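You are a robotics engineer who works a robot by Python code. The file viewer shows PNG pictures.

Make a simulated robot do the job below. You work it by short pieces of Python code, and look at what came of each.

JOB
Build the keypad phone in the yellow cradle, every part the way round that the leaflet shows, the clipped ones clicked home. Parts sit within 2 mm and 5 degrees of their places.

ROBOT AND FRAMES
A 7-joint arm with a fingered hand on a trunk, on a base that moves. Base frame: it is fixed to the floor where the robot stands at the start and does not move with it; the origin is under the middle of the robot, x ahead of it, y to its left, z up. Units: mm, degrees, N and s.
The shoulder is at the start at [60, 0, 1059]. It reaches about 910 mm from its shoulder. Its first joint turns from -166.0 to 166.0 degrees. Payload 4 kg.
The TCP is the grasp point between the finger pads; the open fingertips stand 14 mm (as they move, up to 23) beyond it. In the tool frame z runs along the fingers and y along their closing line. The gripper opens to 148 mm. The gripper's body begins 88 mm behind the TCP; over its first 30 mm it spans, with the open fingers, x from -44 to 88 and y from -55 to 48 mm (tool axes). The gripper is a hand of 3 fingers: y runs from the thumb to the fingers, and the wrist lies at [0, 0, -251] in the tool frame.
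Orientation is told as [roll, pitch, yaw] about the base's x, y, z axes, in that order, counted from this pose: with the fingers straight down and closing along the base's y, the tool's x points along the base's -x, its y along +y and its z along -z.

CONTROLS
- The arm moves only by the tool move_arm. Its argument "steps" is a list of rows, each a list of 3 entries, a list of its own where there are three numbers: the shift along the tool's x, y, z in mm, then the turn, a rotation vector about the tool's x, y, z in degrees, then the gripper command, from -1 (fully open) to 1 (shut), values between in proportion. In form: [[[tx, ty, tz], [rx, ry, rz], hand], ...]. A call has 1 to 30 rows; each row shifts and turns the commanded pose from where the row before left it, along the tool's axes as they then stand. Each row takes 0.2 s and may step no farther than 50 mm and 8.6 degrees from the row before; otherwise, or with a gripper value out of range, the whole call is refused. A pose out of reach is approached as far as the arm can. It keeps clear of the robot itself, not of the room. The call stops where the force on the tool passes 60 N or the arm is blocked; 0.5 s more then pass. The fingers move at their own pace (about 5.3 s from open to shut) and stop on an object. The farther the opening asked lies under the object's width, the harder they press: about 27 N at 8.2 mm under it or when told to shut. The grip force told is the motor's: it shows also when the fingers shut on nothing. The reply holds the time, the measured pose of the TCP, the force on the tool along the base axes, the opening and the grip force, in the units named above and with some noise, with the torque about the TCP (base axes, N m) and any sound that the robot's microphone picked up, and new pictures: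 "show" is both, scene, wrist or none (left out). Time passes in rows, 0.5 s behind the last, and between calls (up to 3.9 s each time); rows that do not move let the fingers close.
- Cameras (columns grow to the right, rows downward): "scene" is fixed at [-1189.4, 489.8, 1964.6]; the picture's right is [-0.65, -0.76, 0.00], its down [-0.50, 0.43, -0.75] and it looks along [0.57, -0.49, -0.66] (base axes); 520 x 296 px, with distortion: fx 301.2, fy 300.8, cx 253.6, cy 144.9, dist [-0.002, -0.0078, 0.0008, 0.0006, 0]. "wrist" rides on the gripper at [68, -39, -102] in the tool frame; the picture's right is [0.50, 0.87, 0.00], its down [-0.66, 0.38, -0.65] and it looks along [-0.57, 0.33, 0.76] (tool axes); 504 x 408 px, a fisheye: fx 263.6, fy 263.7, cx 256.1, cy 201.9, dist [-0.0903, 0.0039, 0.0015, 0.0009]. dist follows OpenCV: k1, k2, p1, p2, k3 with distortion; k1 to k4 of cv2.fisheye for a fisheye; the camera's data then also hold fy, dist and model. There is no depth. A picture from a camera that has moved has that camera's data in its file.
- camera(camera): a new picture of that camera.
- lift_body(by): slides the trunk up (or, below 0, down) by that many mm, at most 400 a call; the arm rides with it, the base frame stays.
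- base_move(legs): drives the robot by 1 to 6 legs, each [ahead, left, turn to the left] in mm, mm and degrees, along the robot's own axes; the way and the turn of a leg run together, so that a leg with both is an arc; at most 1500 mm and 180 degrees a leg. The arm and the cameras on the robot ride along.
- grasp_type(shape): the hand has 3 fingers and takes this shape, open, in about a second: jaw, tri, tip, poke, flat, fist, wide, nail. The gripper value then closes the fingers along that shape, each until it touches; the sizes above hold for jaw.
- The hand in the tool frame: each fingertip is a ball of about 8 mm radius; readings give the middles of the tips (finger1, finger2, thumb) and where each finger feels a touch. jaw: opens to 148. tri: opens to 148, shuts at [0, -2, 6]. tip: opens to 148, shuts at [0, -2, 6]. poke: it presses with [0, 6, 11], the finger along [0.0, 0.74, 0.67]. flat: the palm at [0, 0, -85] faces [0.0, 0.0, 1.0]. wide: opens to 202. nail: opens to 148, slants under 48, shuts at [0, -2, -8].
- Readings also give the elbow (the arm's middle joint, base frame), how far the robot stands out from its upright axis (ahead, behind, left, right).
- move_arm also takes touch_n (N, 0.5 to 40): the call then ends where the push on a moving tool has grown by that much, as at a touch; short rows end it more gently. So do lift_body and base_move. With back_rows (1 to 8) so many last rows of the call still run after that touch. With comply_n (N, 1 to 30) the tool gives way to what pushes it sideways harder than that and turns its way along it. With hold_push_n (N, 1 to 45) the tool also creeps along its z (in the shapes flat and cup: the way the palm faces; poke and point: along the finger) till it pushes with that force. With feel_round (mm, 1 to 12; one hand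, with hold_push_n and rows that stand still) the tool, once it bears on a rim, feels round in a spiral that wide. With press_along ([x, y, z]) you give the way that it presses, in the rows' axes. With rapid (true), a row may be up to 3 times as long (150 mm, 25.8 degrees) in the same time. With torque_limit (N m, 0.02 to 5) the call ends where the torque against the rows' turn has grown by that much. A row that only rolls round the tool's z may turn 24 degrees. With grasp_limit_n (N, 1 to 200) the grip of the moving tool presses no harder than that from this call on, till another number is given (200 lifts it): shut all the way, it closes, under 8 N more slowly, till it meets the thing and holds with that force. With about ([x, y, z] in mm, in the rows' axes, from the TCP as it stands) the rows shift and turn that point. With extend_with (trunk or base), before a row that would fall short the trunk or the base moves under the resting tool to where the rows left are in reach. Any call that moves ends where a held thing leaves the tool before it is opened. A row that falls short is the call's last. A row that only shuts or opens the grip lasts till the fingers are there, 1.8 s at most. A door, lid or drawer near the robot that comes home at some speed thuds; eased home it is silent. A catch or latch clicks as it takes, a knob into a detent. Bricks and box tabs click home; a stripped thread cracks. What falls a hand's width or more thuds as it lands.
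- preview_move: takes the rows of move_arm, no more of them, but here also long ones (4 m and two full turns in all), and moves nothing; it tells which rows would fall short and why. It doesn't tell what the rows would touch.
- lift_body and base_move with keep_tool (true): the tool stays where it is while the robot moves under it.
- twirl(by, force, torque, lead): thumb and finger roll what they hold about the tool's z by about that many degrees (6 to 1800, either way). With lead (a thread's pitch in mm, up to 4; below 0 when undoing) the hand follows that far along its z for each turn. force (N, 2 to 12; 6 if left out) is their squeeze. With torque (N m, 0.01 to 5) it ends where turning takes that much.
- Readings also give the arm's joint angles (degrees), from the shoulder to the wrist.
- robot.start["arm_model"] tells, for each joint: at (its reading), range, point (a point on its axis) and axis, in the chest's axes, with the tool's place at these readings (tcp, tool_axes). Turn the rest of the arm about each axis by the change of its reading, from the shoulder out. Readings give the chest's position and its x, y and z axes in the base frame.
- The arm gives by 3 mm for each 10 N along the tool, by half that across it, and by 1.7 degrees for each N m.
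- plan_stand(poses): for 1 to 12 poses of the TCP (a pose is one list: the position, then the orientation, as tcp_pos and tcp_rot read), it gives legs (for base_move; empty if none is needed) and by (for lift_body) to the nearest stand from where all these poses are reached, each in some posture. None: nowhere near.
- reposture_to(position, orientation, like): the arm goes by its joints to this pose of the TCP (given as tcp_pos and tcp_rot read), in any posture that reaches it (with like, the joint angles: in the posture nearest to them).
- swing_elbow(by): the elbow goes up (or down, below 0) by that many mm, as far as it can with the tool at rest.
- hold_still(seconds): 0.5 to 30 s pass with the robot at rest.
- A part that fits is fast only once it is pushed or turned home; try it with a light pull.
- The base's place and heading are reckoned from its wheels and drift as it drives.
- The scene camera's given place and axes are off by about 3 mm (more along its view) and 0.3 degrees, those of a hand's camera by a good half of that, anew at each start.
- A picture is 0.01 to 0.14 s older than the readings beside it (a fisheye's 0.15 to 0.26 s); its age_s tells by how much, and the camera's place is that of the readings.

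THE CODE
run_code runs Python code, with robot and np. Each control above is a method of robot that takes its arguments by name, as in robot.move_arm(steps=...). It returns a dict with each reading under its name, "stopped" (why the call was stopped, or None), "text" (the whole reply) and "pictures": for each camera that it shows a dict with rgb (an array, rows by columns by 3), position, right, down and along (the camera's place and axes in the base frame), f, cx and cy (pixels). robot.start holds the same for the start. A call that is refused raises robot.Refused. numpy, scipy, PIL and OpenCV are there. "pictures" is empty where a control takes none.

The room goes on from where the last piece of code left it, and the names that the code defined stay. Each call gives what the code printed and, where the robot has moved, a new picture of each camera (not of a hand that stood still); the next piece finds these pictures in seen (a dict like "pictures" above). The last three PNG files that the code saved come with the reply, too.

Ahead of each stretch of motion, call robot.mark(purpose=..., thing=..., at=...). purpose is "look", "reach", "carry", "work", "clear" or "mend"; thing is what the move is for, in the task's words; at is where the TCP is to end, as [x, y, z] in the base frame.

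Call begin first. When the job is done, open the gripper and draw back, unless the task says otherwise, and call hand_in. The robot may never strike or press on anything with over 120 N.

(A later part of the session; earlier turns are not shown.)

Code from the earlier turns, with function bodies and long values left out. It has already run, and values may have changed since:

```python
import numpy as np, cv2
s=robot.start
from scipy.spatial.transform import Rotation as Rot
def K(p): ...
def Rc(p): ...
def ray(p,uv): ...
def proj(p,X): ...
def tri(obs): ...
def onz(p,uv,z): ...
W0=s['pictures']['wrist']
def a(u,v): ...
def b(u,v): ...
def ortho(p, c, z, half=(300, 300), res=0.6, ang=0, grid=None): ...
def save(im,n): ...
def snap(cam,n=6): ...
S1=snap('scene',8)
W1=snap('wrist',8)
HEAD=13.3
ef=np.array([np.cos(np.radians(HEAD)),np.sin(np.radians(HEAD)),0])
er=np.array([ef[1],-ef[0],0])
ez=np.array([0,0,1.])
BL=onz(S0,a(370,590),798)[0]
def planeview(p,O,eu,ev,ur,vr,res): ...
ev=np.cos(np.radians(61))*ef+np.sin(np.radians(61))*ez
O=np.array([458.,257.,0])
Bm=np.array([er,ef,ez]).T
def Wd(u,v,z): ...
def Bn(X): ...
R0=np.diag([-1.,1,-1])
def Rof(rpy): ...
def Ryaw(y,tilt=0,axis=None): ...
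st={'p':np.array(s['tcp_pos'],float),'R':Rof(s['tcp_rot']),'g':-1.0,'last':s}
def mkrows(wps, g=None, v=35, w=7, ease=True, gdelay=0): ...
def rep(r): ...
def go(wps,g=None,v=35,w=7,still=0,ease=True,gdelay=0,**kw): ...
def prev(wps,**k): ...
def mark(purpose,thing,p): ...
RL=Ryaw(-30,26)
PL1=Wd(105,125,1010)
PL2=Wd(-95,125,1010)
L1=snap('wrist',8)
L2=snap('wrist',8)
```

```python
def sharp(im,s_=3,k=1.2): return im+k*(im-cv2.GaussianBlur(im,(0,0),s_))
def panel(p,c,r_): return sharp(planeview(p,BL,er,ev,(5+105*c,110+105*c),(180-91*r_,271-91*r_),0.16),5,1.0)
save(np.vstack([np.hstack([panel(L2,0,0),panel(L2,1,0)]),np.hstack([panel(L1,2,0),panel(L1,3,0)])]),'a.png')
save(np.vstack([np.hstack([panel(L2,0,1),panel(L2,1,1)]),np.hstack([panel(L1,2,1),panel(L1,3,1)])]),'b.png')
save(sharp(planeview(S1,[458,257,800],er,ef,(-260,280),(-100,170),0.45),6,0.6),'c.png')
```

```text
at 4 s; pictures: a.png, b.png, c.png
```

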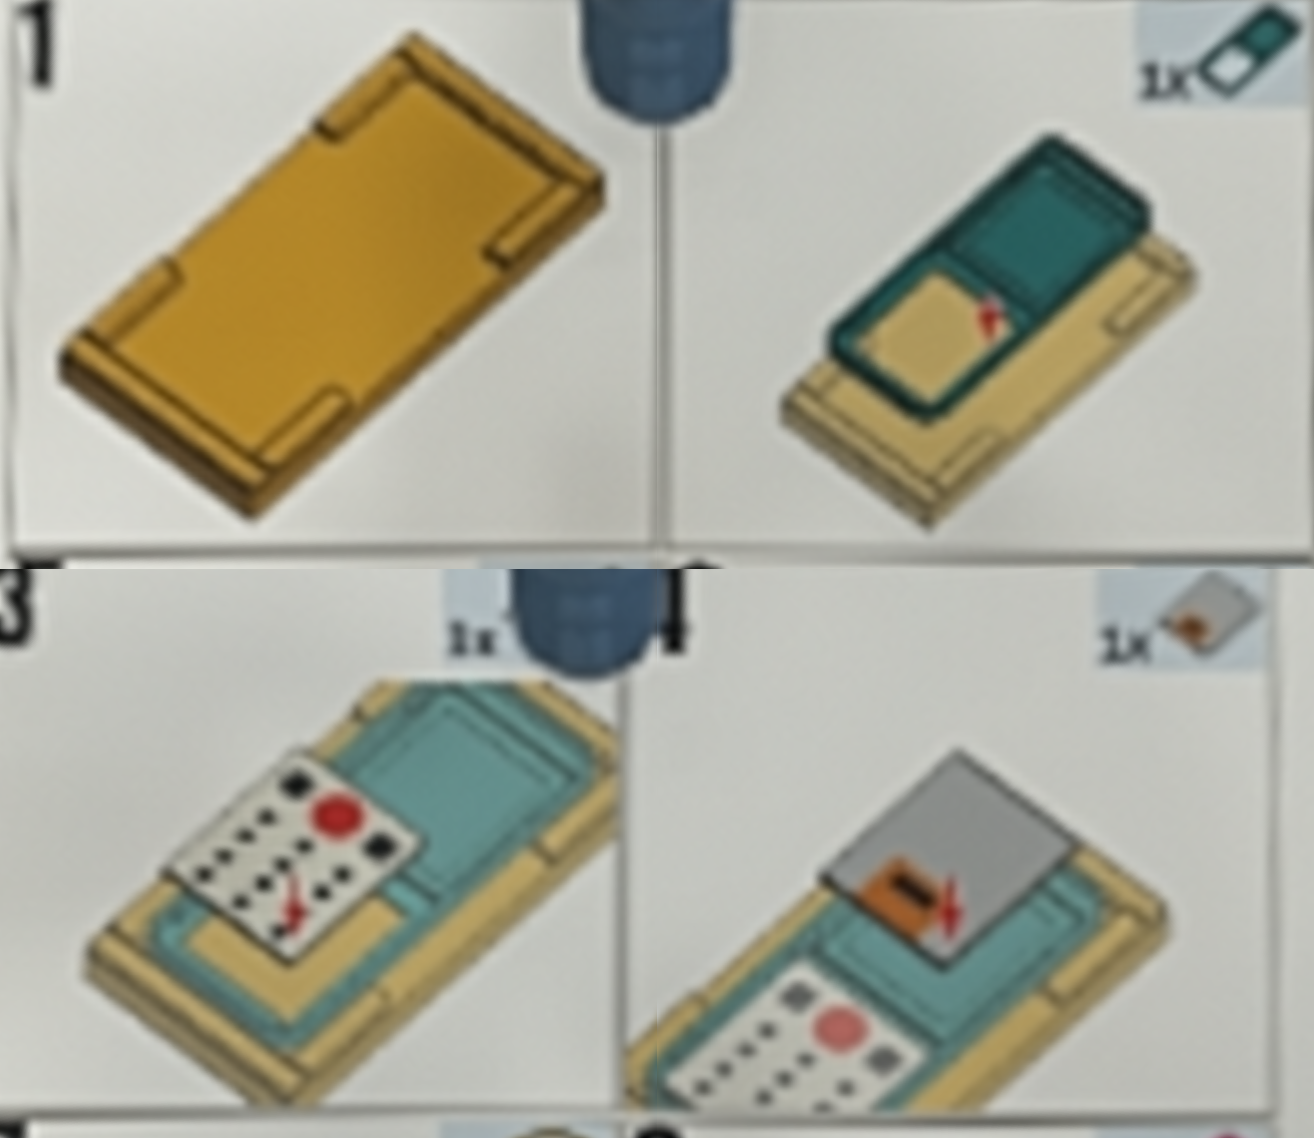

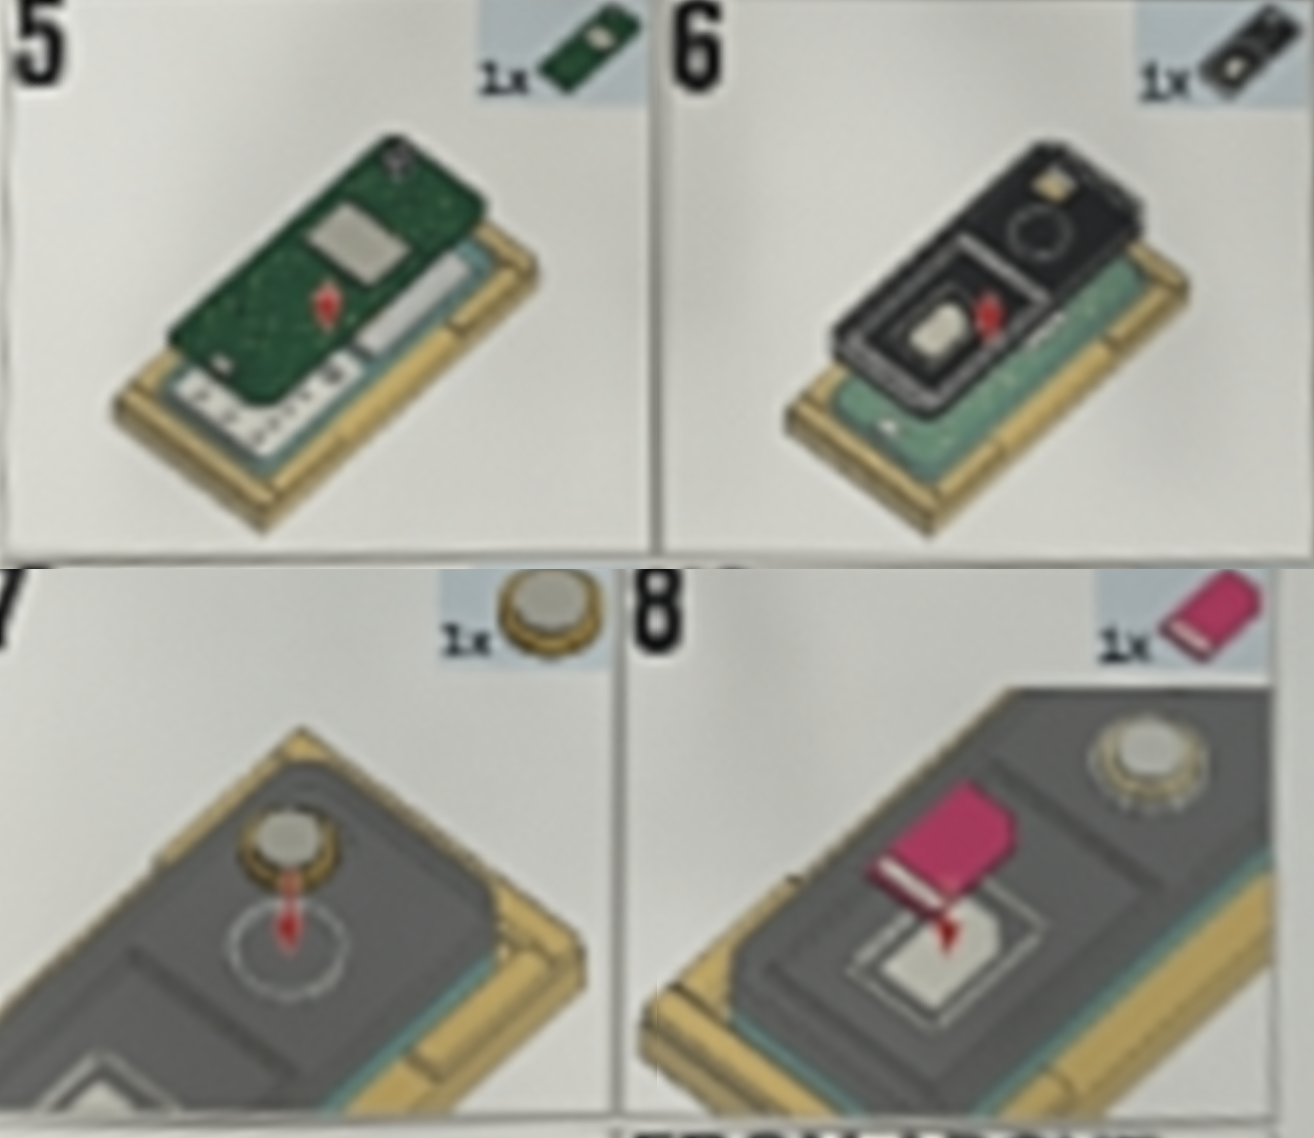

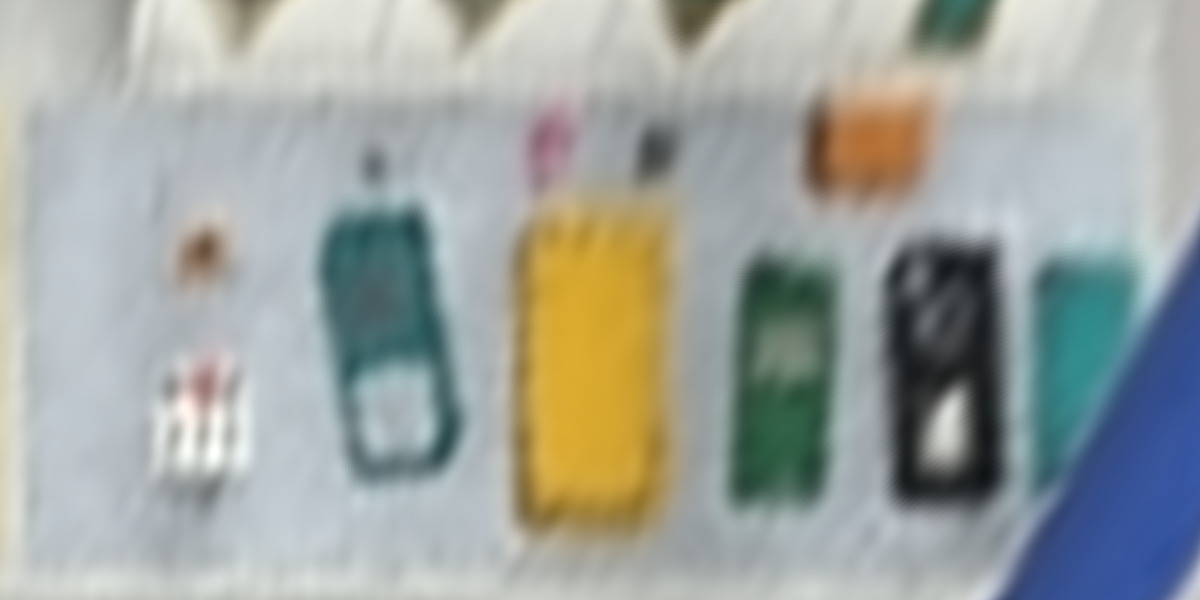

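```python
P=Wd(-92,14,895)
mark('reach','front shell',Wd(-94,15,818))
r=go([(P,Ryaw(8))],v=40,w=8)
A1=snap('wrist',8)
def top(p,c,z,half,res=None,grid=10,sh=0.7):
    if res is None: res=max(half)*2/1100
    im=planeview(p,Wd(0,0,z),er,ef,(c[0]-half[0],c[0]+half[0]),(c[1]-half[1],c[1]+half[1]),res)
    if sh: im=sharp(im,0.6/res,sh)
    im=np.ascontiguousarray(np.clip(im,0,255).astype(np.uint8))
    T=lambda u,v:(int(round((u-c[0]+half[0])/res)),int(round((c[1]+half[1]-v)/res)))
    if grid:
        us=np.arange(np.ceil((c[0]-half[0])/grid)*grid,c[0]+half[0],grid); vs=np.arange(np.ceil((c[1]-half[1])/grid)*grid,c[1]+half[1],grid)
        for u in us:
            x=T(u,0)[0]; cv2.line(im,(x,0),(x,8),(255,0,0),1); cv2.putText(im,'%g'%u,(x-12,20),0,0.36,(255,0,0),1)
            for v in vs: cv2.circle(im,T(u,v),1,(255,0,0),-1)
        for v in vs:
            y=T(0,v)[1]; cv2.line(im,(0,y),(8,y),(255,0,0),1); cv2.putText(im,'%g'%v,(10,y+4),0,0.36,(255,0,0),1)
    top.T=T
    return im
def zoom(p,x0,y0,x1,y1,k=4):
    im=cv2.resize(p['rgb'][y0:y1,x0:x1].astype(np.float32),None,fx=k,fy=k,interpolation=cv2.INTER_LANCZOS4)
    im=np.ascontiguousarray(np.clip(sharp(im,k*0.9,0.7),0,255).astype(np.uint8))
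    stp=10 if k>=4 else 20
    for x in range((x0+stp-1)//stp*stp,x1,stp):
        X=int((x-x0+.5)*k); cv2.line(im,(X,0),(X,6),(255,0,0),1); cv2.putText(im,str(x),(X-10,17),0,0.35,(255,0,0),1)
    for y in range((y0+stp-1)//stp*stp,y1,stp):
        Y=int((y-y0+.5)*k); cv2.line(im,(0,Y),(6,Y),(255,0,0),1); cv2.putText(im,str(y),(8,Y+4),0,0.35,(255,0,0),1)
    return im
print(Bn(A1['position']))
save(top(A1,(-85,30),802,(130,110),grid=20),'a.png')
save(zoom(A1,110,0,410,260,4),'b.png')
```

```text
t 6.0 stop None | tcp [-91.54  13.11 895.6 ] rot [-0.2  0.1  8.3] F [-0.27  0.17  0.3 ] w 147.9 gf 0.0
    wrist_torque: [0.0, 0.0, 0.03]
    fingertips: [[70.8, 41.5, 5.5], [-71.2, 40.6, 6.7], [0.0, -81.5, 6.6]]
    joint angles: [-45.4, 38.5, -5.1, 86.3, 3.7, 55.5, -72.3]
    joints allow a turn about the tool's z of: [280.0, -140.0]
[-44.19 -47.82 997.2 ]
at 6 s; pictures: scene, wrist, a.png, b.png
```

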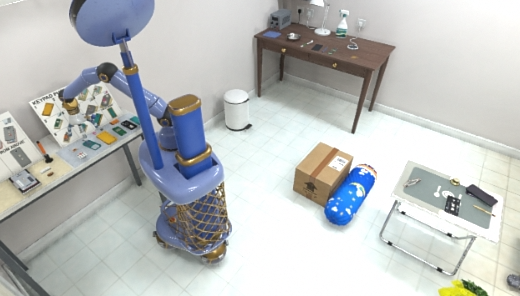

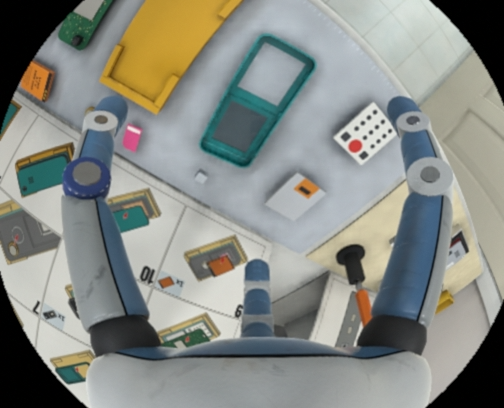

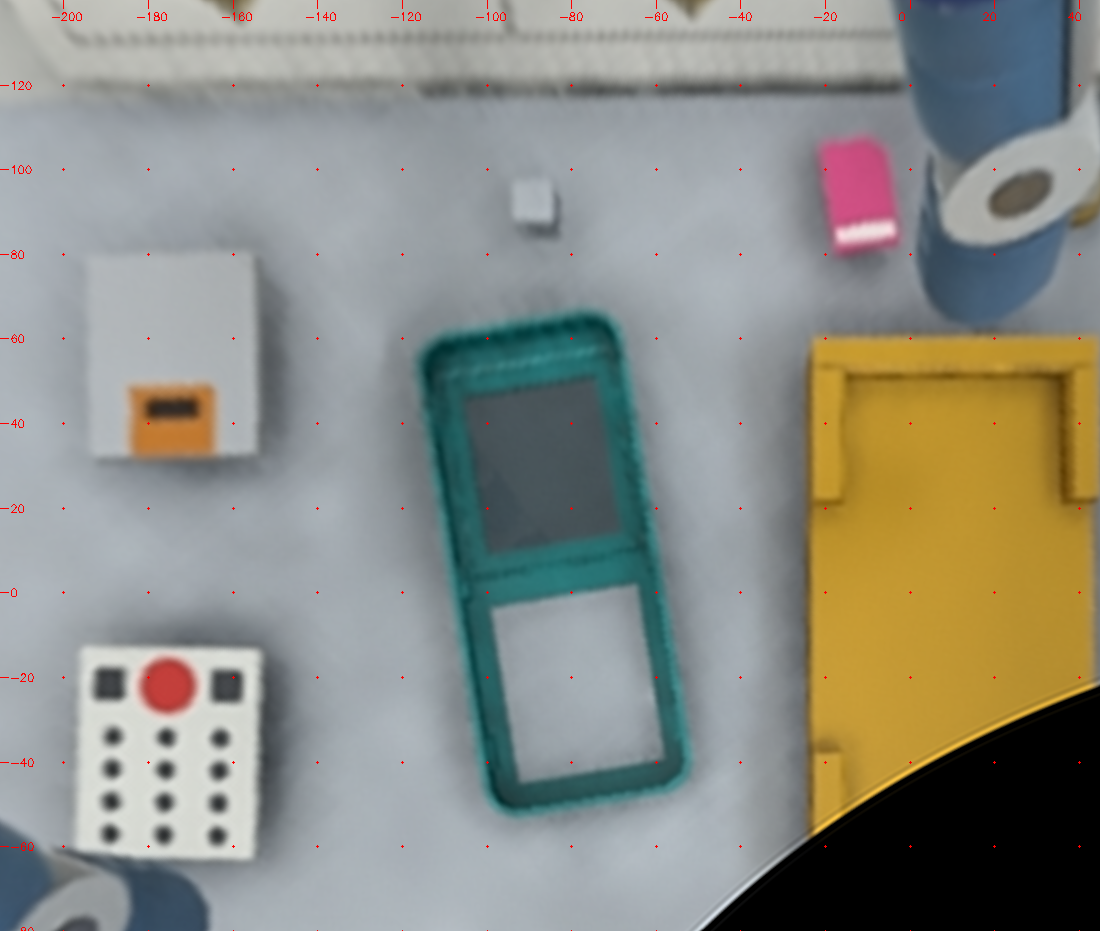

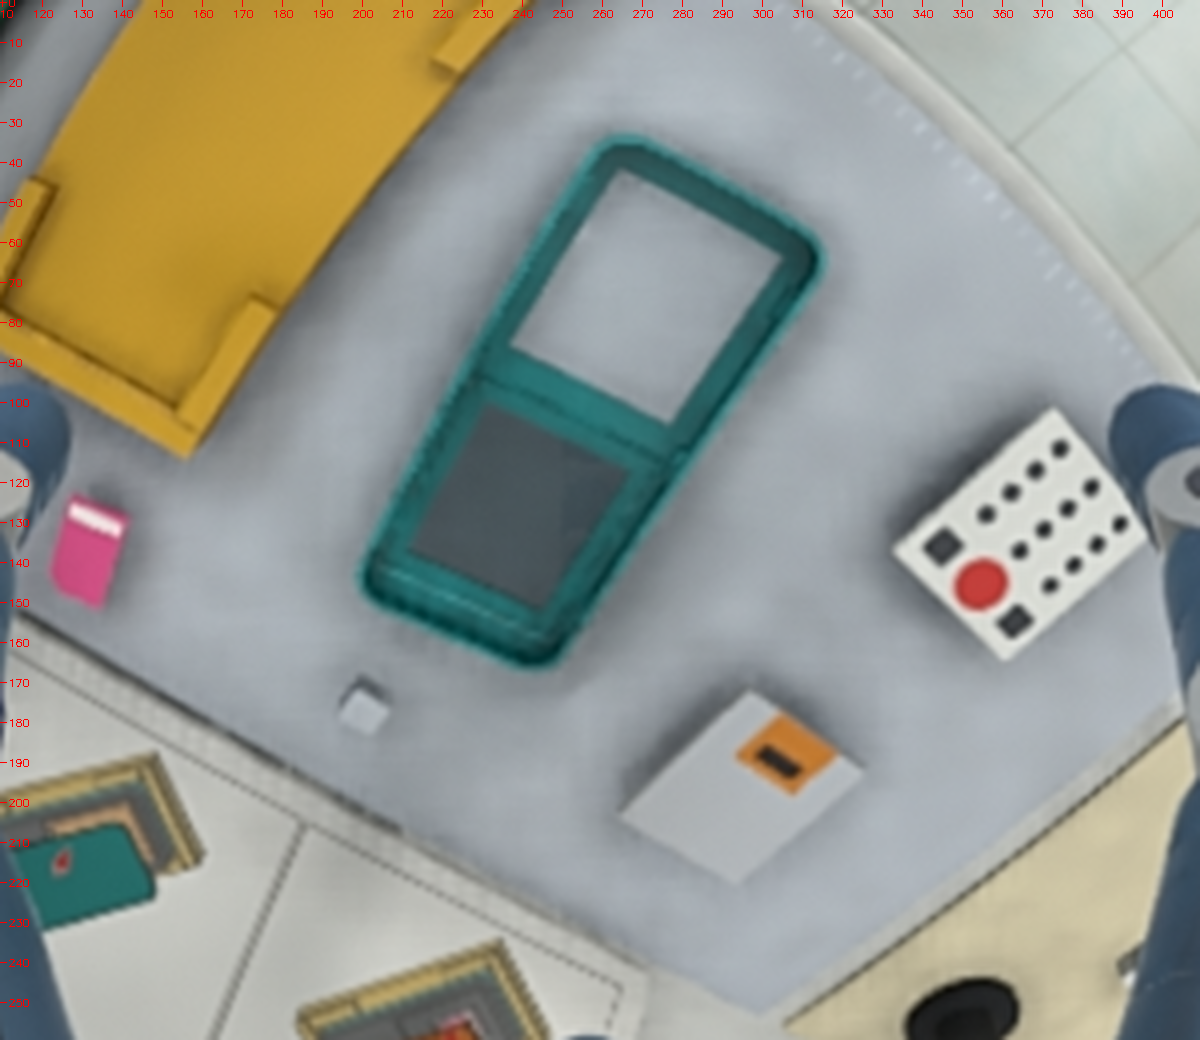

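```python
ps=[robot.camera(camera='wrist') for _ in range(4)]
print(ps[0].keys())
for q in ps: print(q['pictures']['wrist']['position'],q['pictures']['wrist']['along']*100)
rows_=[]
for z in (800,810):
    rows_.append(np.hstack([top(p,(10,50),z,(50,70),res=0.25) for p in (W1,A1,L1)]))
save(np.vstack(rows_),'a.png')
save(np.hstack([zoom(L1,200,0,480,50,4)]),'b.png')
save(np.hstack([zoom(A1,10,0,210,170,6)]),'c.png')
```

```text
dict_keys(['stopped', 'text', 'taken', 'pictures'])
[401.3 289.  997.2] [ 40.51  50.92 -75.94]
[401.3 289.  997.2] [ 40.51  50.92 -75.94]
[401.3 289.  997.2] [ 40.51  50.92 -75.94]
[401.3 289.  997.2] [ 40.51  50.92 -75.94]
at 6 s; pictures: a.png, b.png, c.png
```

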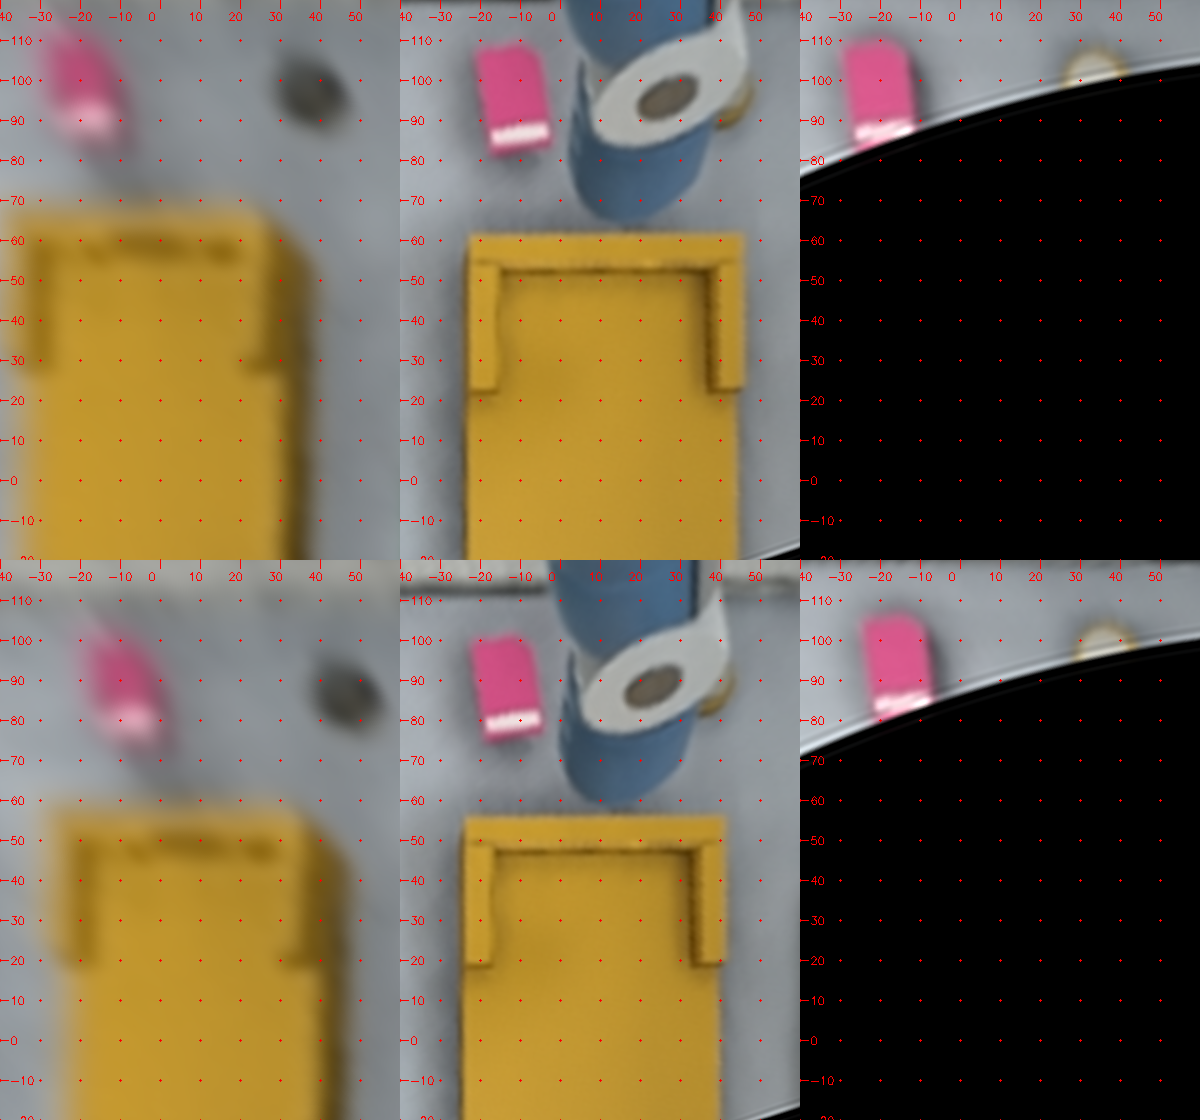

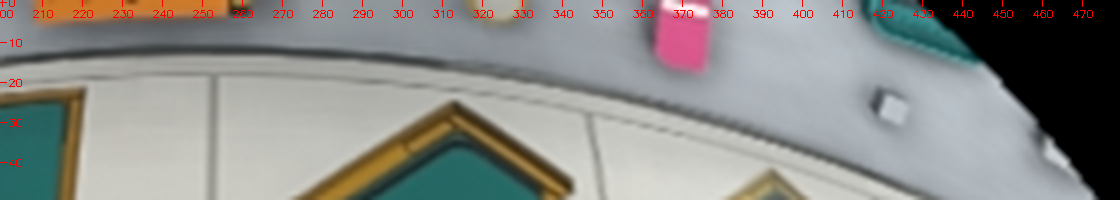

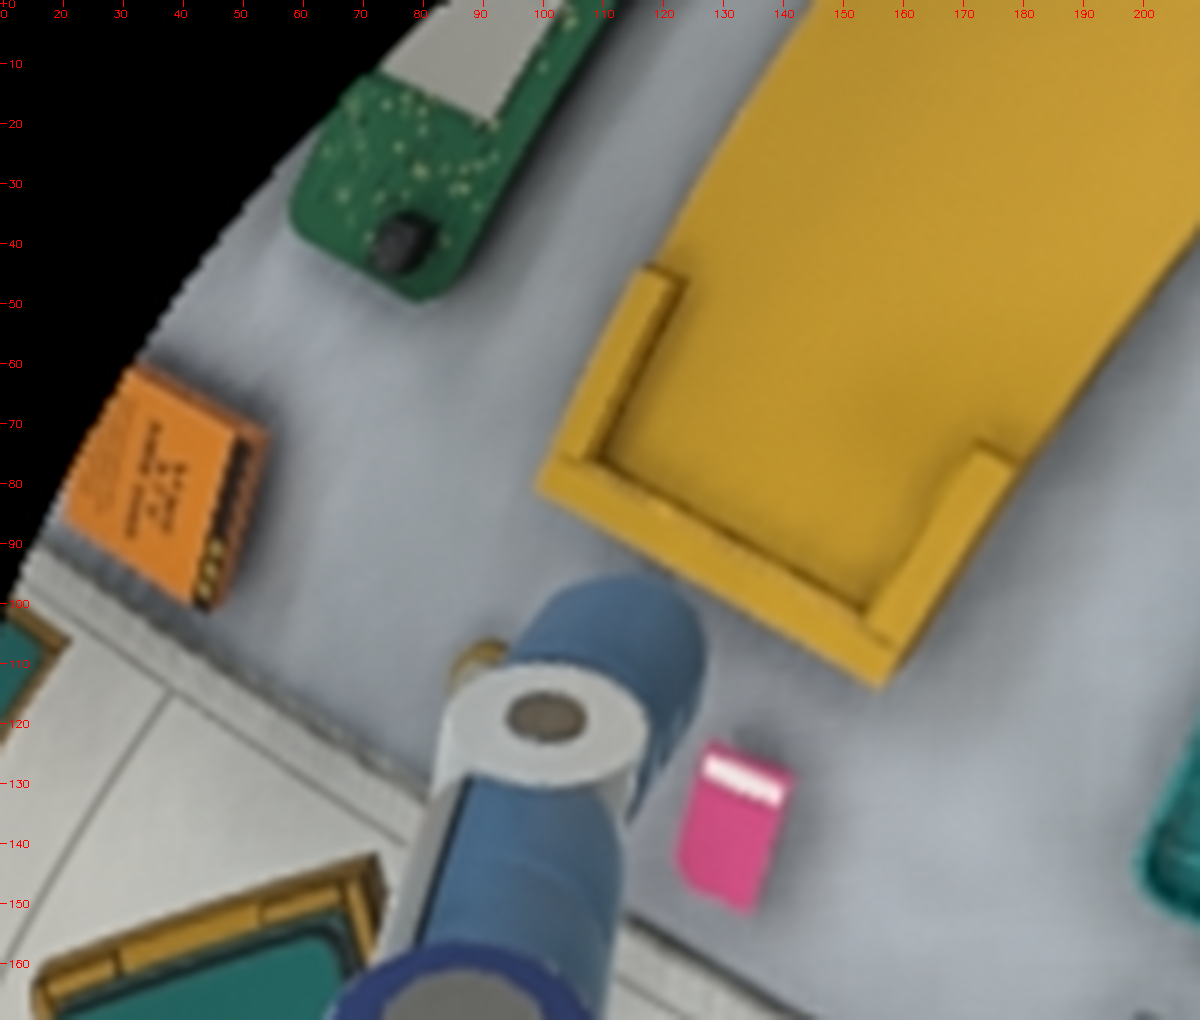

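```python
recs=[(W1,[338.8,-102.4,1043.5],[0,0,0]),(L1,Wd(105.27,124.52,1008.5),[13.5,-21.9,-32.5+HEAD]),(L2,Wd(-94.85,123.84,1008.3),[13.5,-22.1,-32.6+HEAD]),(A1,Wd(-91.54,13.11,895.6),[-.2,.1,8.3+HEAD])]
for p,t,q in recs:
    R=Rof(q); print(R.T@(p['position']-t),Rot.from_matrix(R.T@Rc(p)).as_euler('ZXY',degrees=True))
def leaf(p): return planeview(p,BL,er,ev,(-20,450),(-20,310),0.5)
save(np.vstack([np.hstack([leaf(W1),leaf(A1)]),np.hstack([leaf(L1),leaf(L2)])])[::1,::1],'a.png')
```

```text
[  67.7  -39.8 -101.2] [ 60.05 -40.81   0.01]
[  67.11  -37.33 -103.1 ] [ 59.86 -40.86  -0.05]
[  68.27  -39.4  -101.57] [ 59.94 -40.91   0.01]
[  67.3   -38.42 -101.35] [ 59.89 -40.78  -0.05]
at 6 s; pictures: a.png
```

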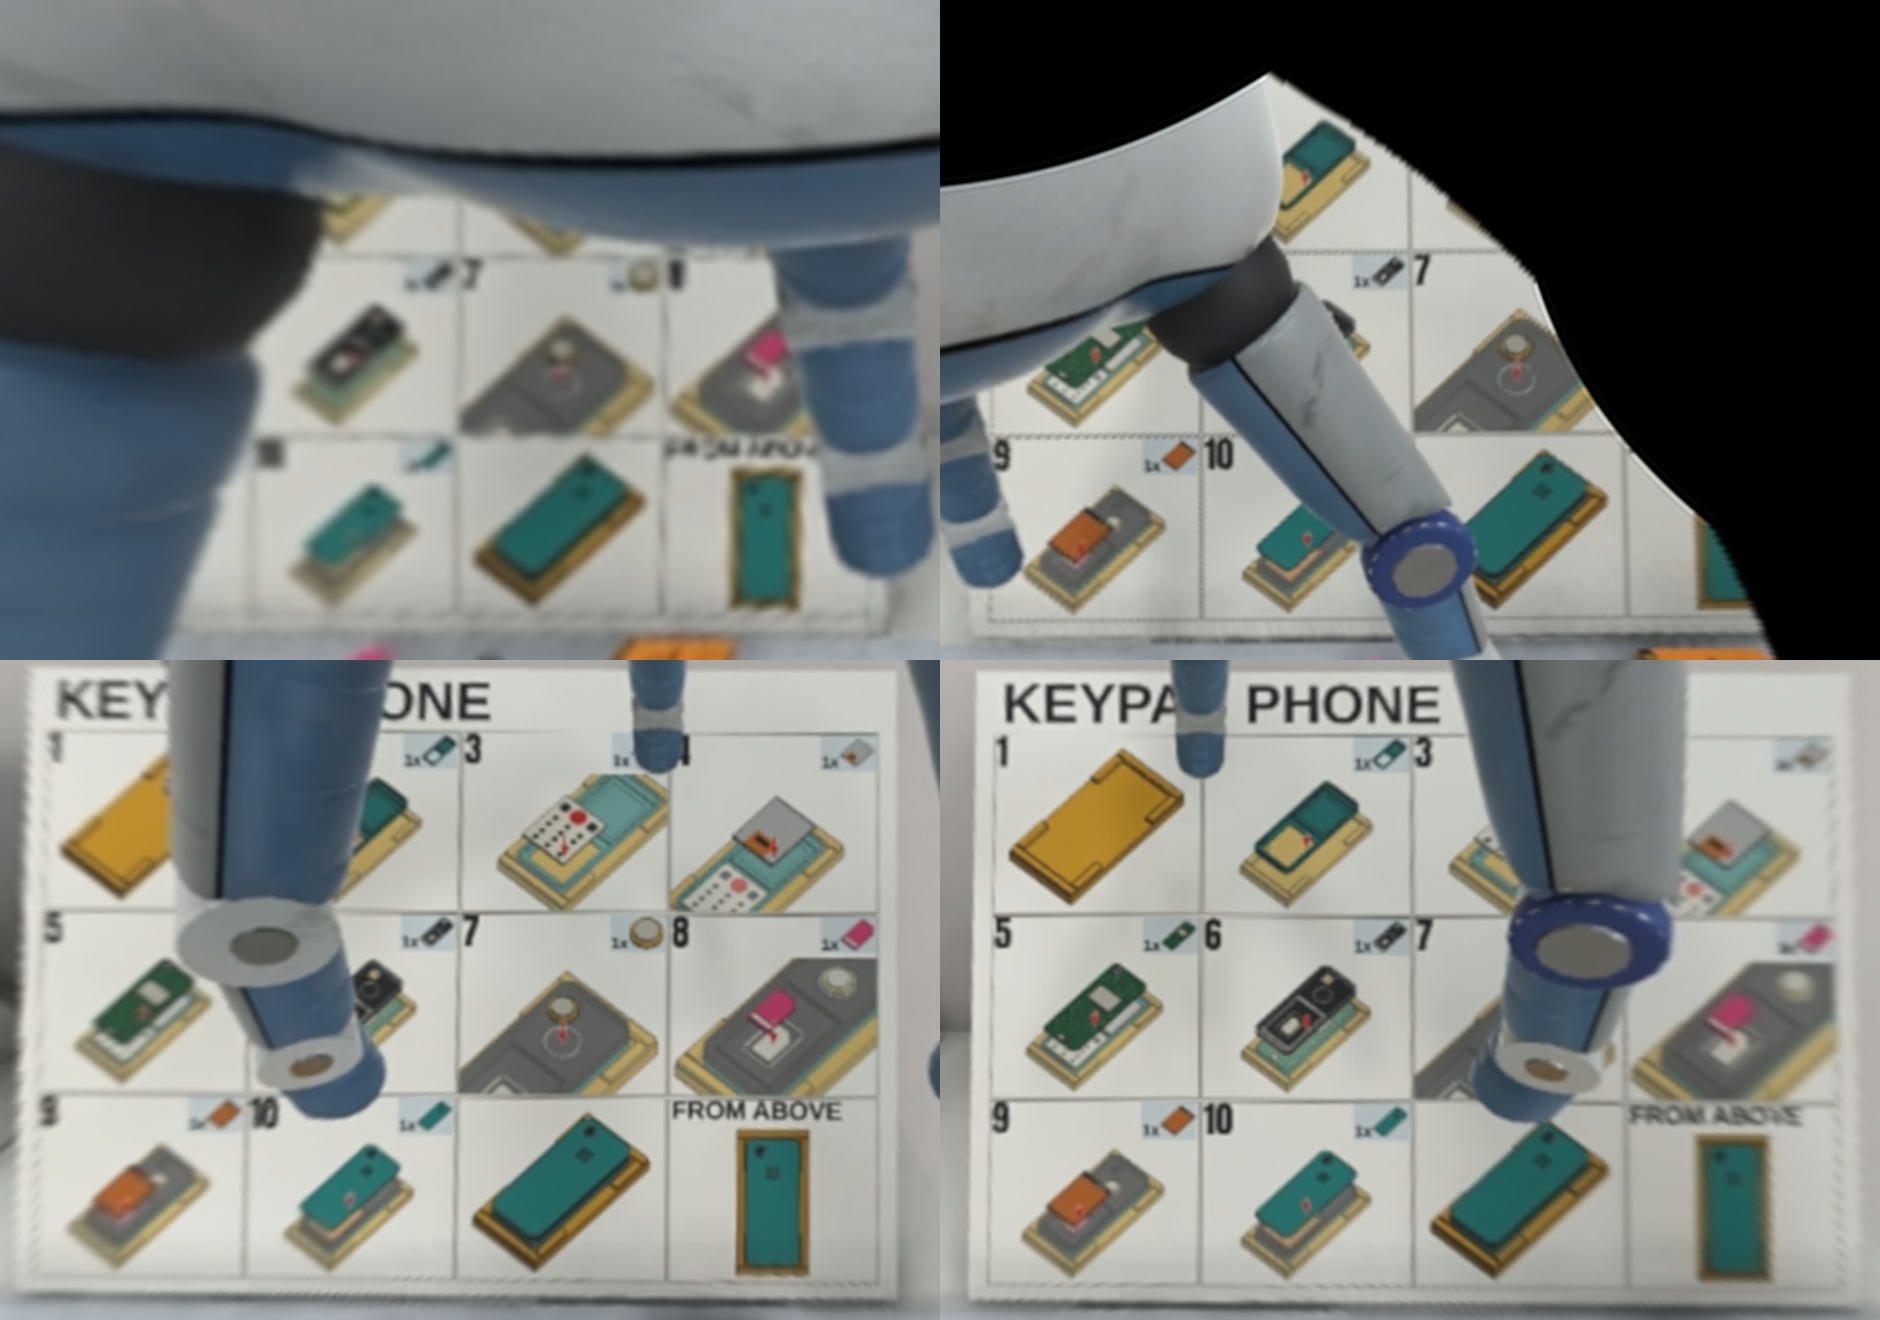

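```python
from scipy.optimize import least_squares
import time
en=np.cross(er,ev)
LP={'O':BL.copy(),'eu':er.copy(),'ev':ev.copy()}
LR=0.5
def gray(im): return (im@np.array([.3,.5,.2])).astype(np.float32)
def leaf(p): return gray(planeview(p,LP['O'],LP['eu'],LP['ev'],(-20,450),(-20,310),LR))
def lxy2X(xy): xy=np.atleast_2d(xy); return LP['O']+np.outer(xy[:,0]*LR-20,LP['eu'])+np.outer(310-xy[:,1]*LR,LP['ev'])
g1,g2=leaf(L1),leaf(L2)
feats=[]
for g,name,xr,bad in((g1,'L1',(445,890),(610,705,140)),(g2,'L2',(40,490),(215,310,140))):
    m=np.zeros(g.shape,np.uint8); m[25:625,xr[0]:xr[1]]=255; m[:bad[2],bad[0]:bad[1]]=0
    c=cv2.goodFeaturesToTrack(cv2.GaussianBlur(g,(0,0),1.5),70,0.01,24,mask=m,blockSize=11)[:,0].astype(int)
    for x,y in c: feats.append((name,x,y,g[y-18:y+19,x-18:x+19].copy()))
print(len(feats))
def subpk(r):
    _,mx,_,(x,y)=cv2.minMaxLoc(r)
    if x<1 or y<1 or x>=r.shape[1]-1 or y>=r.shape[0]-1: return None,0
    g_=np.array([r[y,x+1]-r[y,x-1],r[y+1,x]-r[y-1,x]])/2
    hxy=(r[y+1,x+1]+r[y-1,x-1]-r[y+1,x-1]-r[y-1,x+1])/4
    H=np.array([[r[y,x+1]+r[y,x-1]-2*r[y,x],hxy],[hxy,r[y+1,x]+r[y-1,x]-2*r[y,x]]])
    try: d=-np.linalg.solve(H,g_)
    except: return None,0
    if abs(d).max()>1.2: return None,0
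    return np.array([x,y])+d,mx
def matchleaf(p,sr=14,thr=0.9):
    g=np.pad(leaf(p),40,mode='edge'); out={}
    for i,(n,x,y,t) in enumerate(feats):
        w=g[y+40-18-sr:y+40+19+sr,x+40-18-sr:x+40+19+sr]
        d,mx=subpk(cv2.matchTemplate(w,t,cv2.TM_CCOEFF_NORMED))
        if mx>thr: out[i]=proj(p,lxy2X(np.array([x,y])+d-sr))[0]
    return out
views={'W1':W1,'L1':L1,'L2':L2,'A1':A1}
for (p,t,q) in recs: p['tcp']=np.array(t,float); p['Rt']=Rof(q)
obs={k:matchleaf(p) for k,p in views.items()}
print({k:len(v) for k,v in obs.items()})
CT=np.array([67.55,-39,-102.]); CR=Rot.from_euler('ZXY',[60,-40.83,0],degrees=True).as_matrix()
def corr(p,d,he=np.zeros(6),k=np.zeros(4)):
    q=dict(p); R=Rc(p); U,_,Vt=np.linalg.svd(R); R=U@Vt
    pos=0.5*(p['position']+p['tcp']+p['Rt']@CT) if 'tcp' in p else p['position']
    q['position']=pos+d[:3]+R@CR.T@he[:3]
    R=Rot.from_rotvec(np.radians(d[3:])).as_matrix()@R@Rot.from_rotvec(np.radians(he[3:])).as_matrix()
    q['right'],q['down'],q['along']=R.T
    q['f']=p['f']+k[0];q['fy']=p['fy']+k[0];q['cx']=p['cx']+k[1];q['cy']=p['cy']+k[2];q['dist']=p['dist']+np.array([k[3]*0.01,0,0,0])
    return q
def BA(names,ks=(1,1,1,.3)):
    ids=[i for i in range(len(feats)) if sum(i in obs[n] for n in names)>=2]; ix={i:j for j,i in enumerate(ids)}
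    xy0=np.array([[feats[i][1]*LR-20,310-feats[i][2]*LR] for i in ids]); nv=len(names)
    OB=[(np.array([ix[i] for i in obs[n] if i in ix],int),np.array([obs[n][i] for i in obs[n] if i in ix])) for n in names]
    def unpack(x):
        he=x[:6];k=x[6:10];pl=x[10:13];d=x[13:13+6*nv].reshape(nv,6)
        cams=[corr(views[n],d[j],he,k) for j,n in enumerate(names)]
        N=en-pl[1]/200*er-pl[2]/150*ev; N0=BL+er*210+ev*150+en*pl[0]
        A=np.zeros((len(ids),3));wsum=np.zeros(len(ids))
        for c,(I,UV) in zip(cams,OB):
            if not len(I): continue
            dd=ray(c,UV);t=((N0-c['position'])@N)/(dd@N);w=abs(dd@N)/t**2
            A[I]+=(c['position']+dd*t[:,None])*w[:,None];wsum[I]+=w
        return he,k,pl,d,cams,A/wsum[:,None]
    def res(x):
        he,k,pl,d,cams,X=unpack(x)
        e=np.concatenate([(proj(c,X[I])-UV).ravel()/0.2 for c,(I,UV) in zip(cams,OB) if len(I)])
        e=np.sign(e)*np.sqrt(4*np.log1p(e**2/4))
        return np.r_[e,he[:3]/1.2,he[3:]/.15,k/np.array(ks),(d[:,:3]/.45).ravel(),(d[:,3:]/.07).ravel()]
    o=least_squares(res,np.zeros(13+6*nv),max_nfev=25)
    he,k,pl,d,cams,X=unpack(o.x); sd=np.sqrt(np.diag(np.linalg.inv(o.jac.T@o.jac)))
    print('he',he,'+-',sd[:6],'\nk',k,'+-',sd[6:10],'pl',pl)
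    for n,c,dd,(I,UV) in zip(names,cams,d,OB): print(n,len(I),dd,np.median(np.linalg.norm(proj(c,X[I])-UV,axis=1)) if len(I) else '')
    return he,k,dict(zip(names,cams)),dict(zip(ids,X))
t0=time.time();HE,KK,C,LX=BA(list(views));print(time.time()-t0)
```

```text
140
{'W1': 33, 'L1': 104, 'L2': 80, 'A1': 22}
he [-1.01 -0.86 -0.55 -0.38  0.2  -0.21] +- [0.75 0.97 1.06 0.1  0.1  0.08] 
k [-0.42  0.56  0.53 -0.06] +- [0.59 0.46 0.38 0.11] pl [ 8.8   0.67 -1.97]
W1 33 [-0.02 -0.21  0.05 -0.04 -0.01  0.  ] 0.13596101093013713
L1 66 [-0.44  0.27  0.19 -0.08  0.01  0.04] 0.06724937076672363
L2 56 [ 0.34 -0.45 -0.36 -0.04 -0.01  0.04] 0.05007322379015834
A1 22 [ 0.11  0.4   0.13  0.17  0.   -0.06] 0.09098541450810216
1.0452055931091309
at 6 s; pictures: none, as the robot has not moved
```

```python
Xs=np.array(list(LX.values())); c0=Xs.mean(0); N=np.linalg.svd(Xs-c0)[2][2]; N*=np.sign(N@en)
eu=np.cross(ez,N); eu/=np.linalg.norm(eu); evv=np.cross(N,eu)
print(np.degrees(np.arctan2(eu@ef,eu@er)),np.degrees(np.arcsin(evv[2])))
LP={'O':BL+N*((c0-BL)@N),'eu':eu,'ev':evv}; print(Bn(LP['O']))
g1,g2=leaf(C['L1']),leaf(C['L2'])
feats=[]
for g,name,xr,bad in((g1,'L1',(445,880),(610,705,140)),(g2,'L2',(45,480),(215,310,140))):
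    m=np.zeros(g.shape,np.uint8); m[25:615,xr[0]:xr[1]]=255; m[:bad[2],bad[0]:bad[1]]=0
    c=cv2.goodFeaturesToTrack(cv2.GaussianBlur(g,(0,0),1.5),110,0.005,18,mask=m,blockSize=11)[:,0].astype(int)
    for x,y in c: feats.append((name,x,y,g[y-18:y+19,x-18:x+19].copy()))
obs={k:matchleaf(p,8) for k,p in C.items()}
HE,KK,C,LX=BA(list(views))
def sweep(names,c,half,zs,ref_z):
    # patch seen in first view at (c, ref_z); sweep along its ray
    p0=C[names[0]]; X0=Wd(c[0],c[1],ref_z); d=X0-p0['position']; out=[]
    for n in names[1:]:
        sc_=[]
        for z in zs:
            X=p0['position']+d*(z-p0['position'][2])/d[2]
            A,B=[cv2.GaussianBlur(planeview(q,X,er,ef,(-half[0],half[0]),(-half[1],half[1]),0.4),(0,0),s__) for q,s__ in((p0,2.5),(C[n],1.5))]
            A=A-A.mean((0,1));B=B-B.mean((0,1)); sc_.append((A*B).sum()/np.sqrt((A*A).sum()*(B*B).sum()+1e-9))
        j=int(np.argmax(sc_)); out.append((n,Bn(p0['position']+d*(zs[j]-p0['position'][2])/d[2]),round(float(sc_[j]),2)))
    return out
zs=np.arange(790,825,.25)
print('sim',sweep(['A1','L1','L2','W1'],(-13,101),(12,10),zs,802))
print('cube',sweep(['A1','L1'],(-89,92),(9,9),zs,802))
print('shell',sweep(['A1','L1','W1'],(-75,64),(12,7),zs,802))
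print('cradle',sweep(['A1','W1'],(-17,55),(14,14),zs,802))
print('cradle',sweep(['A1','W1'],(-22,-8),(10,14),zs,802))
print('mat corner',sweep(['A1','L2'],(-255,115),(14,10),zs,802))
save(np.vstack([top(C[n],(-130,100),802,(170,45),res=0.28,grid=20) for n in('A1','L1','L2')]),'a.png')
```

```text
-0.22261302458306176 60.24786540920088
[-205.73  125.88  802.99]
he [-1.04 -1.55 -0.88 -0.44  0.16 -0.19] +- [0.72 0.93 1.05 0.09 0.09 0.08] 
k [ 0.8  -0.12  0.47 -0.26] +- [0.46 0.31 0.26 0.09] pl [ 8.68  0.05 -2.13]
W1 59 [-0.06 -0.34  0.18 -0.03 -0.02  0.01] 0.12345731300075527
L1 158 [-0.45  0.66  0.29 -0.12  0.1   0.05] 0.05500772971224592
L2 151 [ 0.26 -0.82 -0.55 -0.04 -0.    0.11] 0.05457205054102312
A1 57 [ 0.25  0.51  0.07  0.23 -0.08 -0.16] 0.07997761937000447
sim [('L1', array([-14.22,  95.  , 810.  ]), 0.76), ('L2', array([-11.17, 110.  , 790.  ]), 0.27), ('W1', array([-14.1 ,  95.57, 809.25]), 0.55)]
cube [('L1', array([-88.  ,  89.01, 806.25]), 0.46)]
shell [('L1', array([-75.04,  64.14, 801.75]), 0.41), ('W1', array([-74.55,  62.46, 804.75]), 0.9)]
cradle [('W1', array([-18.68,  48.43, 814.75]), 0.73)]
cradle [('W1', array([-22.85,  -9.56, 810.  ]), 0.74)]
mat corner [('L2', array([-255.,  115.,  802.]), 0.87)]
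at 6 s; pictures: a.png
```

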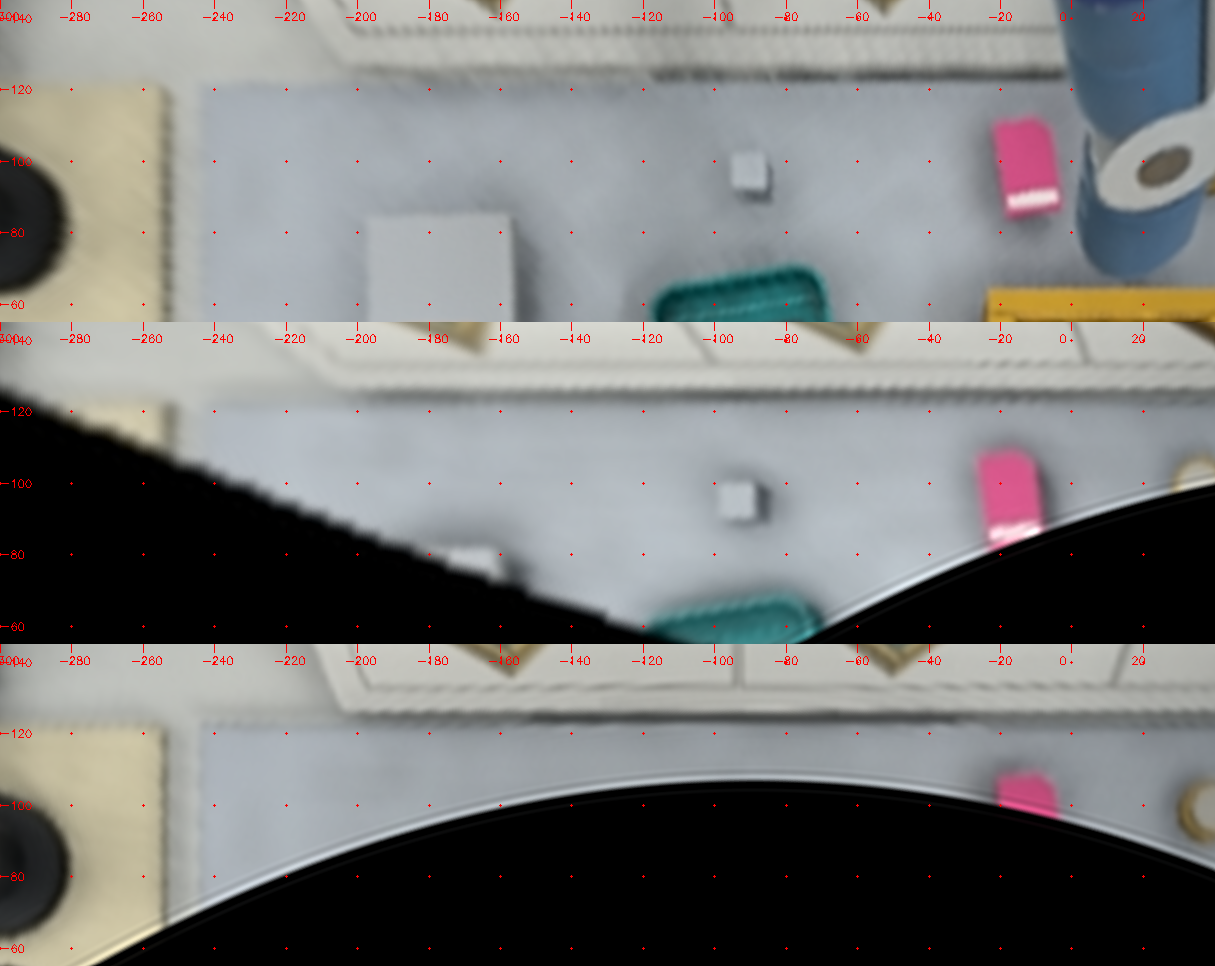

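```python
def toolcam(p,he=np.zeros(6),k=np.zeros(4)):
    q={a_:b_ for a_,b_ in p.items() if a_ not in('tcp','Rt')}; q['position']=CT.copy(); q['right'],q['down'],q['along']=CR.T
    for a_ in('f','fy','cx','cy','dist'): q[a_]=W0[a_]
    return corr(q,np.zeros(6),he,k)
def ballpts(q,c,r_=8,n=60):
    d=np.array(c)-q['position'];D=np.linalg.norm(d);d/=D;a1=np.cross(d,[0,0,1.]);a1/=np.linalg.norm(a1);a2=np.cross(d,a1)
    t=np.linspace(0,2*np.pi,n);al=np.arcsin(r_/D)
    return proj(q,q['position']+100*(np.cos(al)*d+np.sin(al)*(np.outer(np.cos(t),a1)+np.outer(np.sin(t),a2))))
def tipview(p,tips,k=8,h=26):
    ims=[]
    for c in tips:
        q0=toolcam(p);q1=toolcam(p,HE,KK); x,y=proj(q0,c)[0].astype(int)
        im=zoom(p,x-h,y-h,x+h,y+h,k)
        for q,col in((q0,(255,0,0)),(q1,(0,255,0))):
            for u,v in ballpts(q,c): cv2.circle(im,(int((u-x+h+.5)*k),int((v-y+h+.5)*k)),1,col,-1)
        ims.append(im)
    return np.hstack(ims)
save(np.vstack([tipview(L1,s['fingertips']),tipview(W1,s['fingertips'])]),'a.png')
```

```text
at 6 s; pictures: a.png
```

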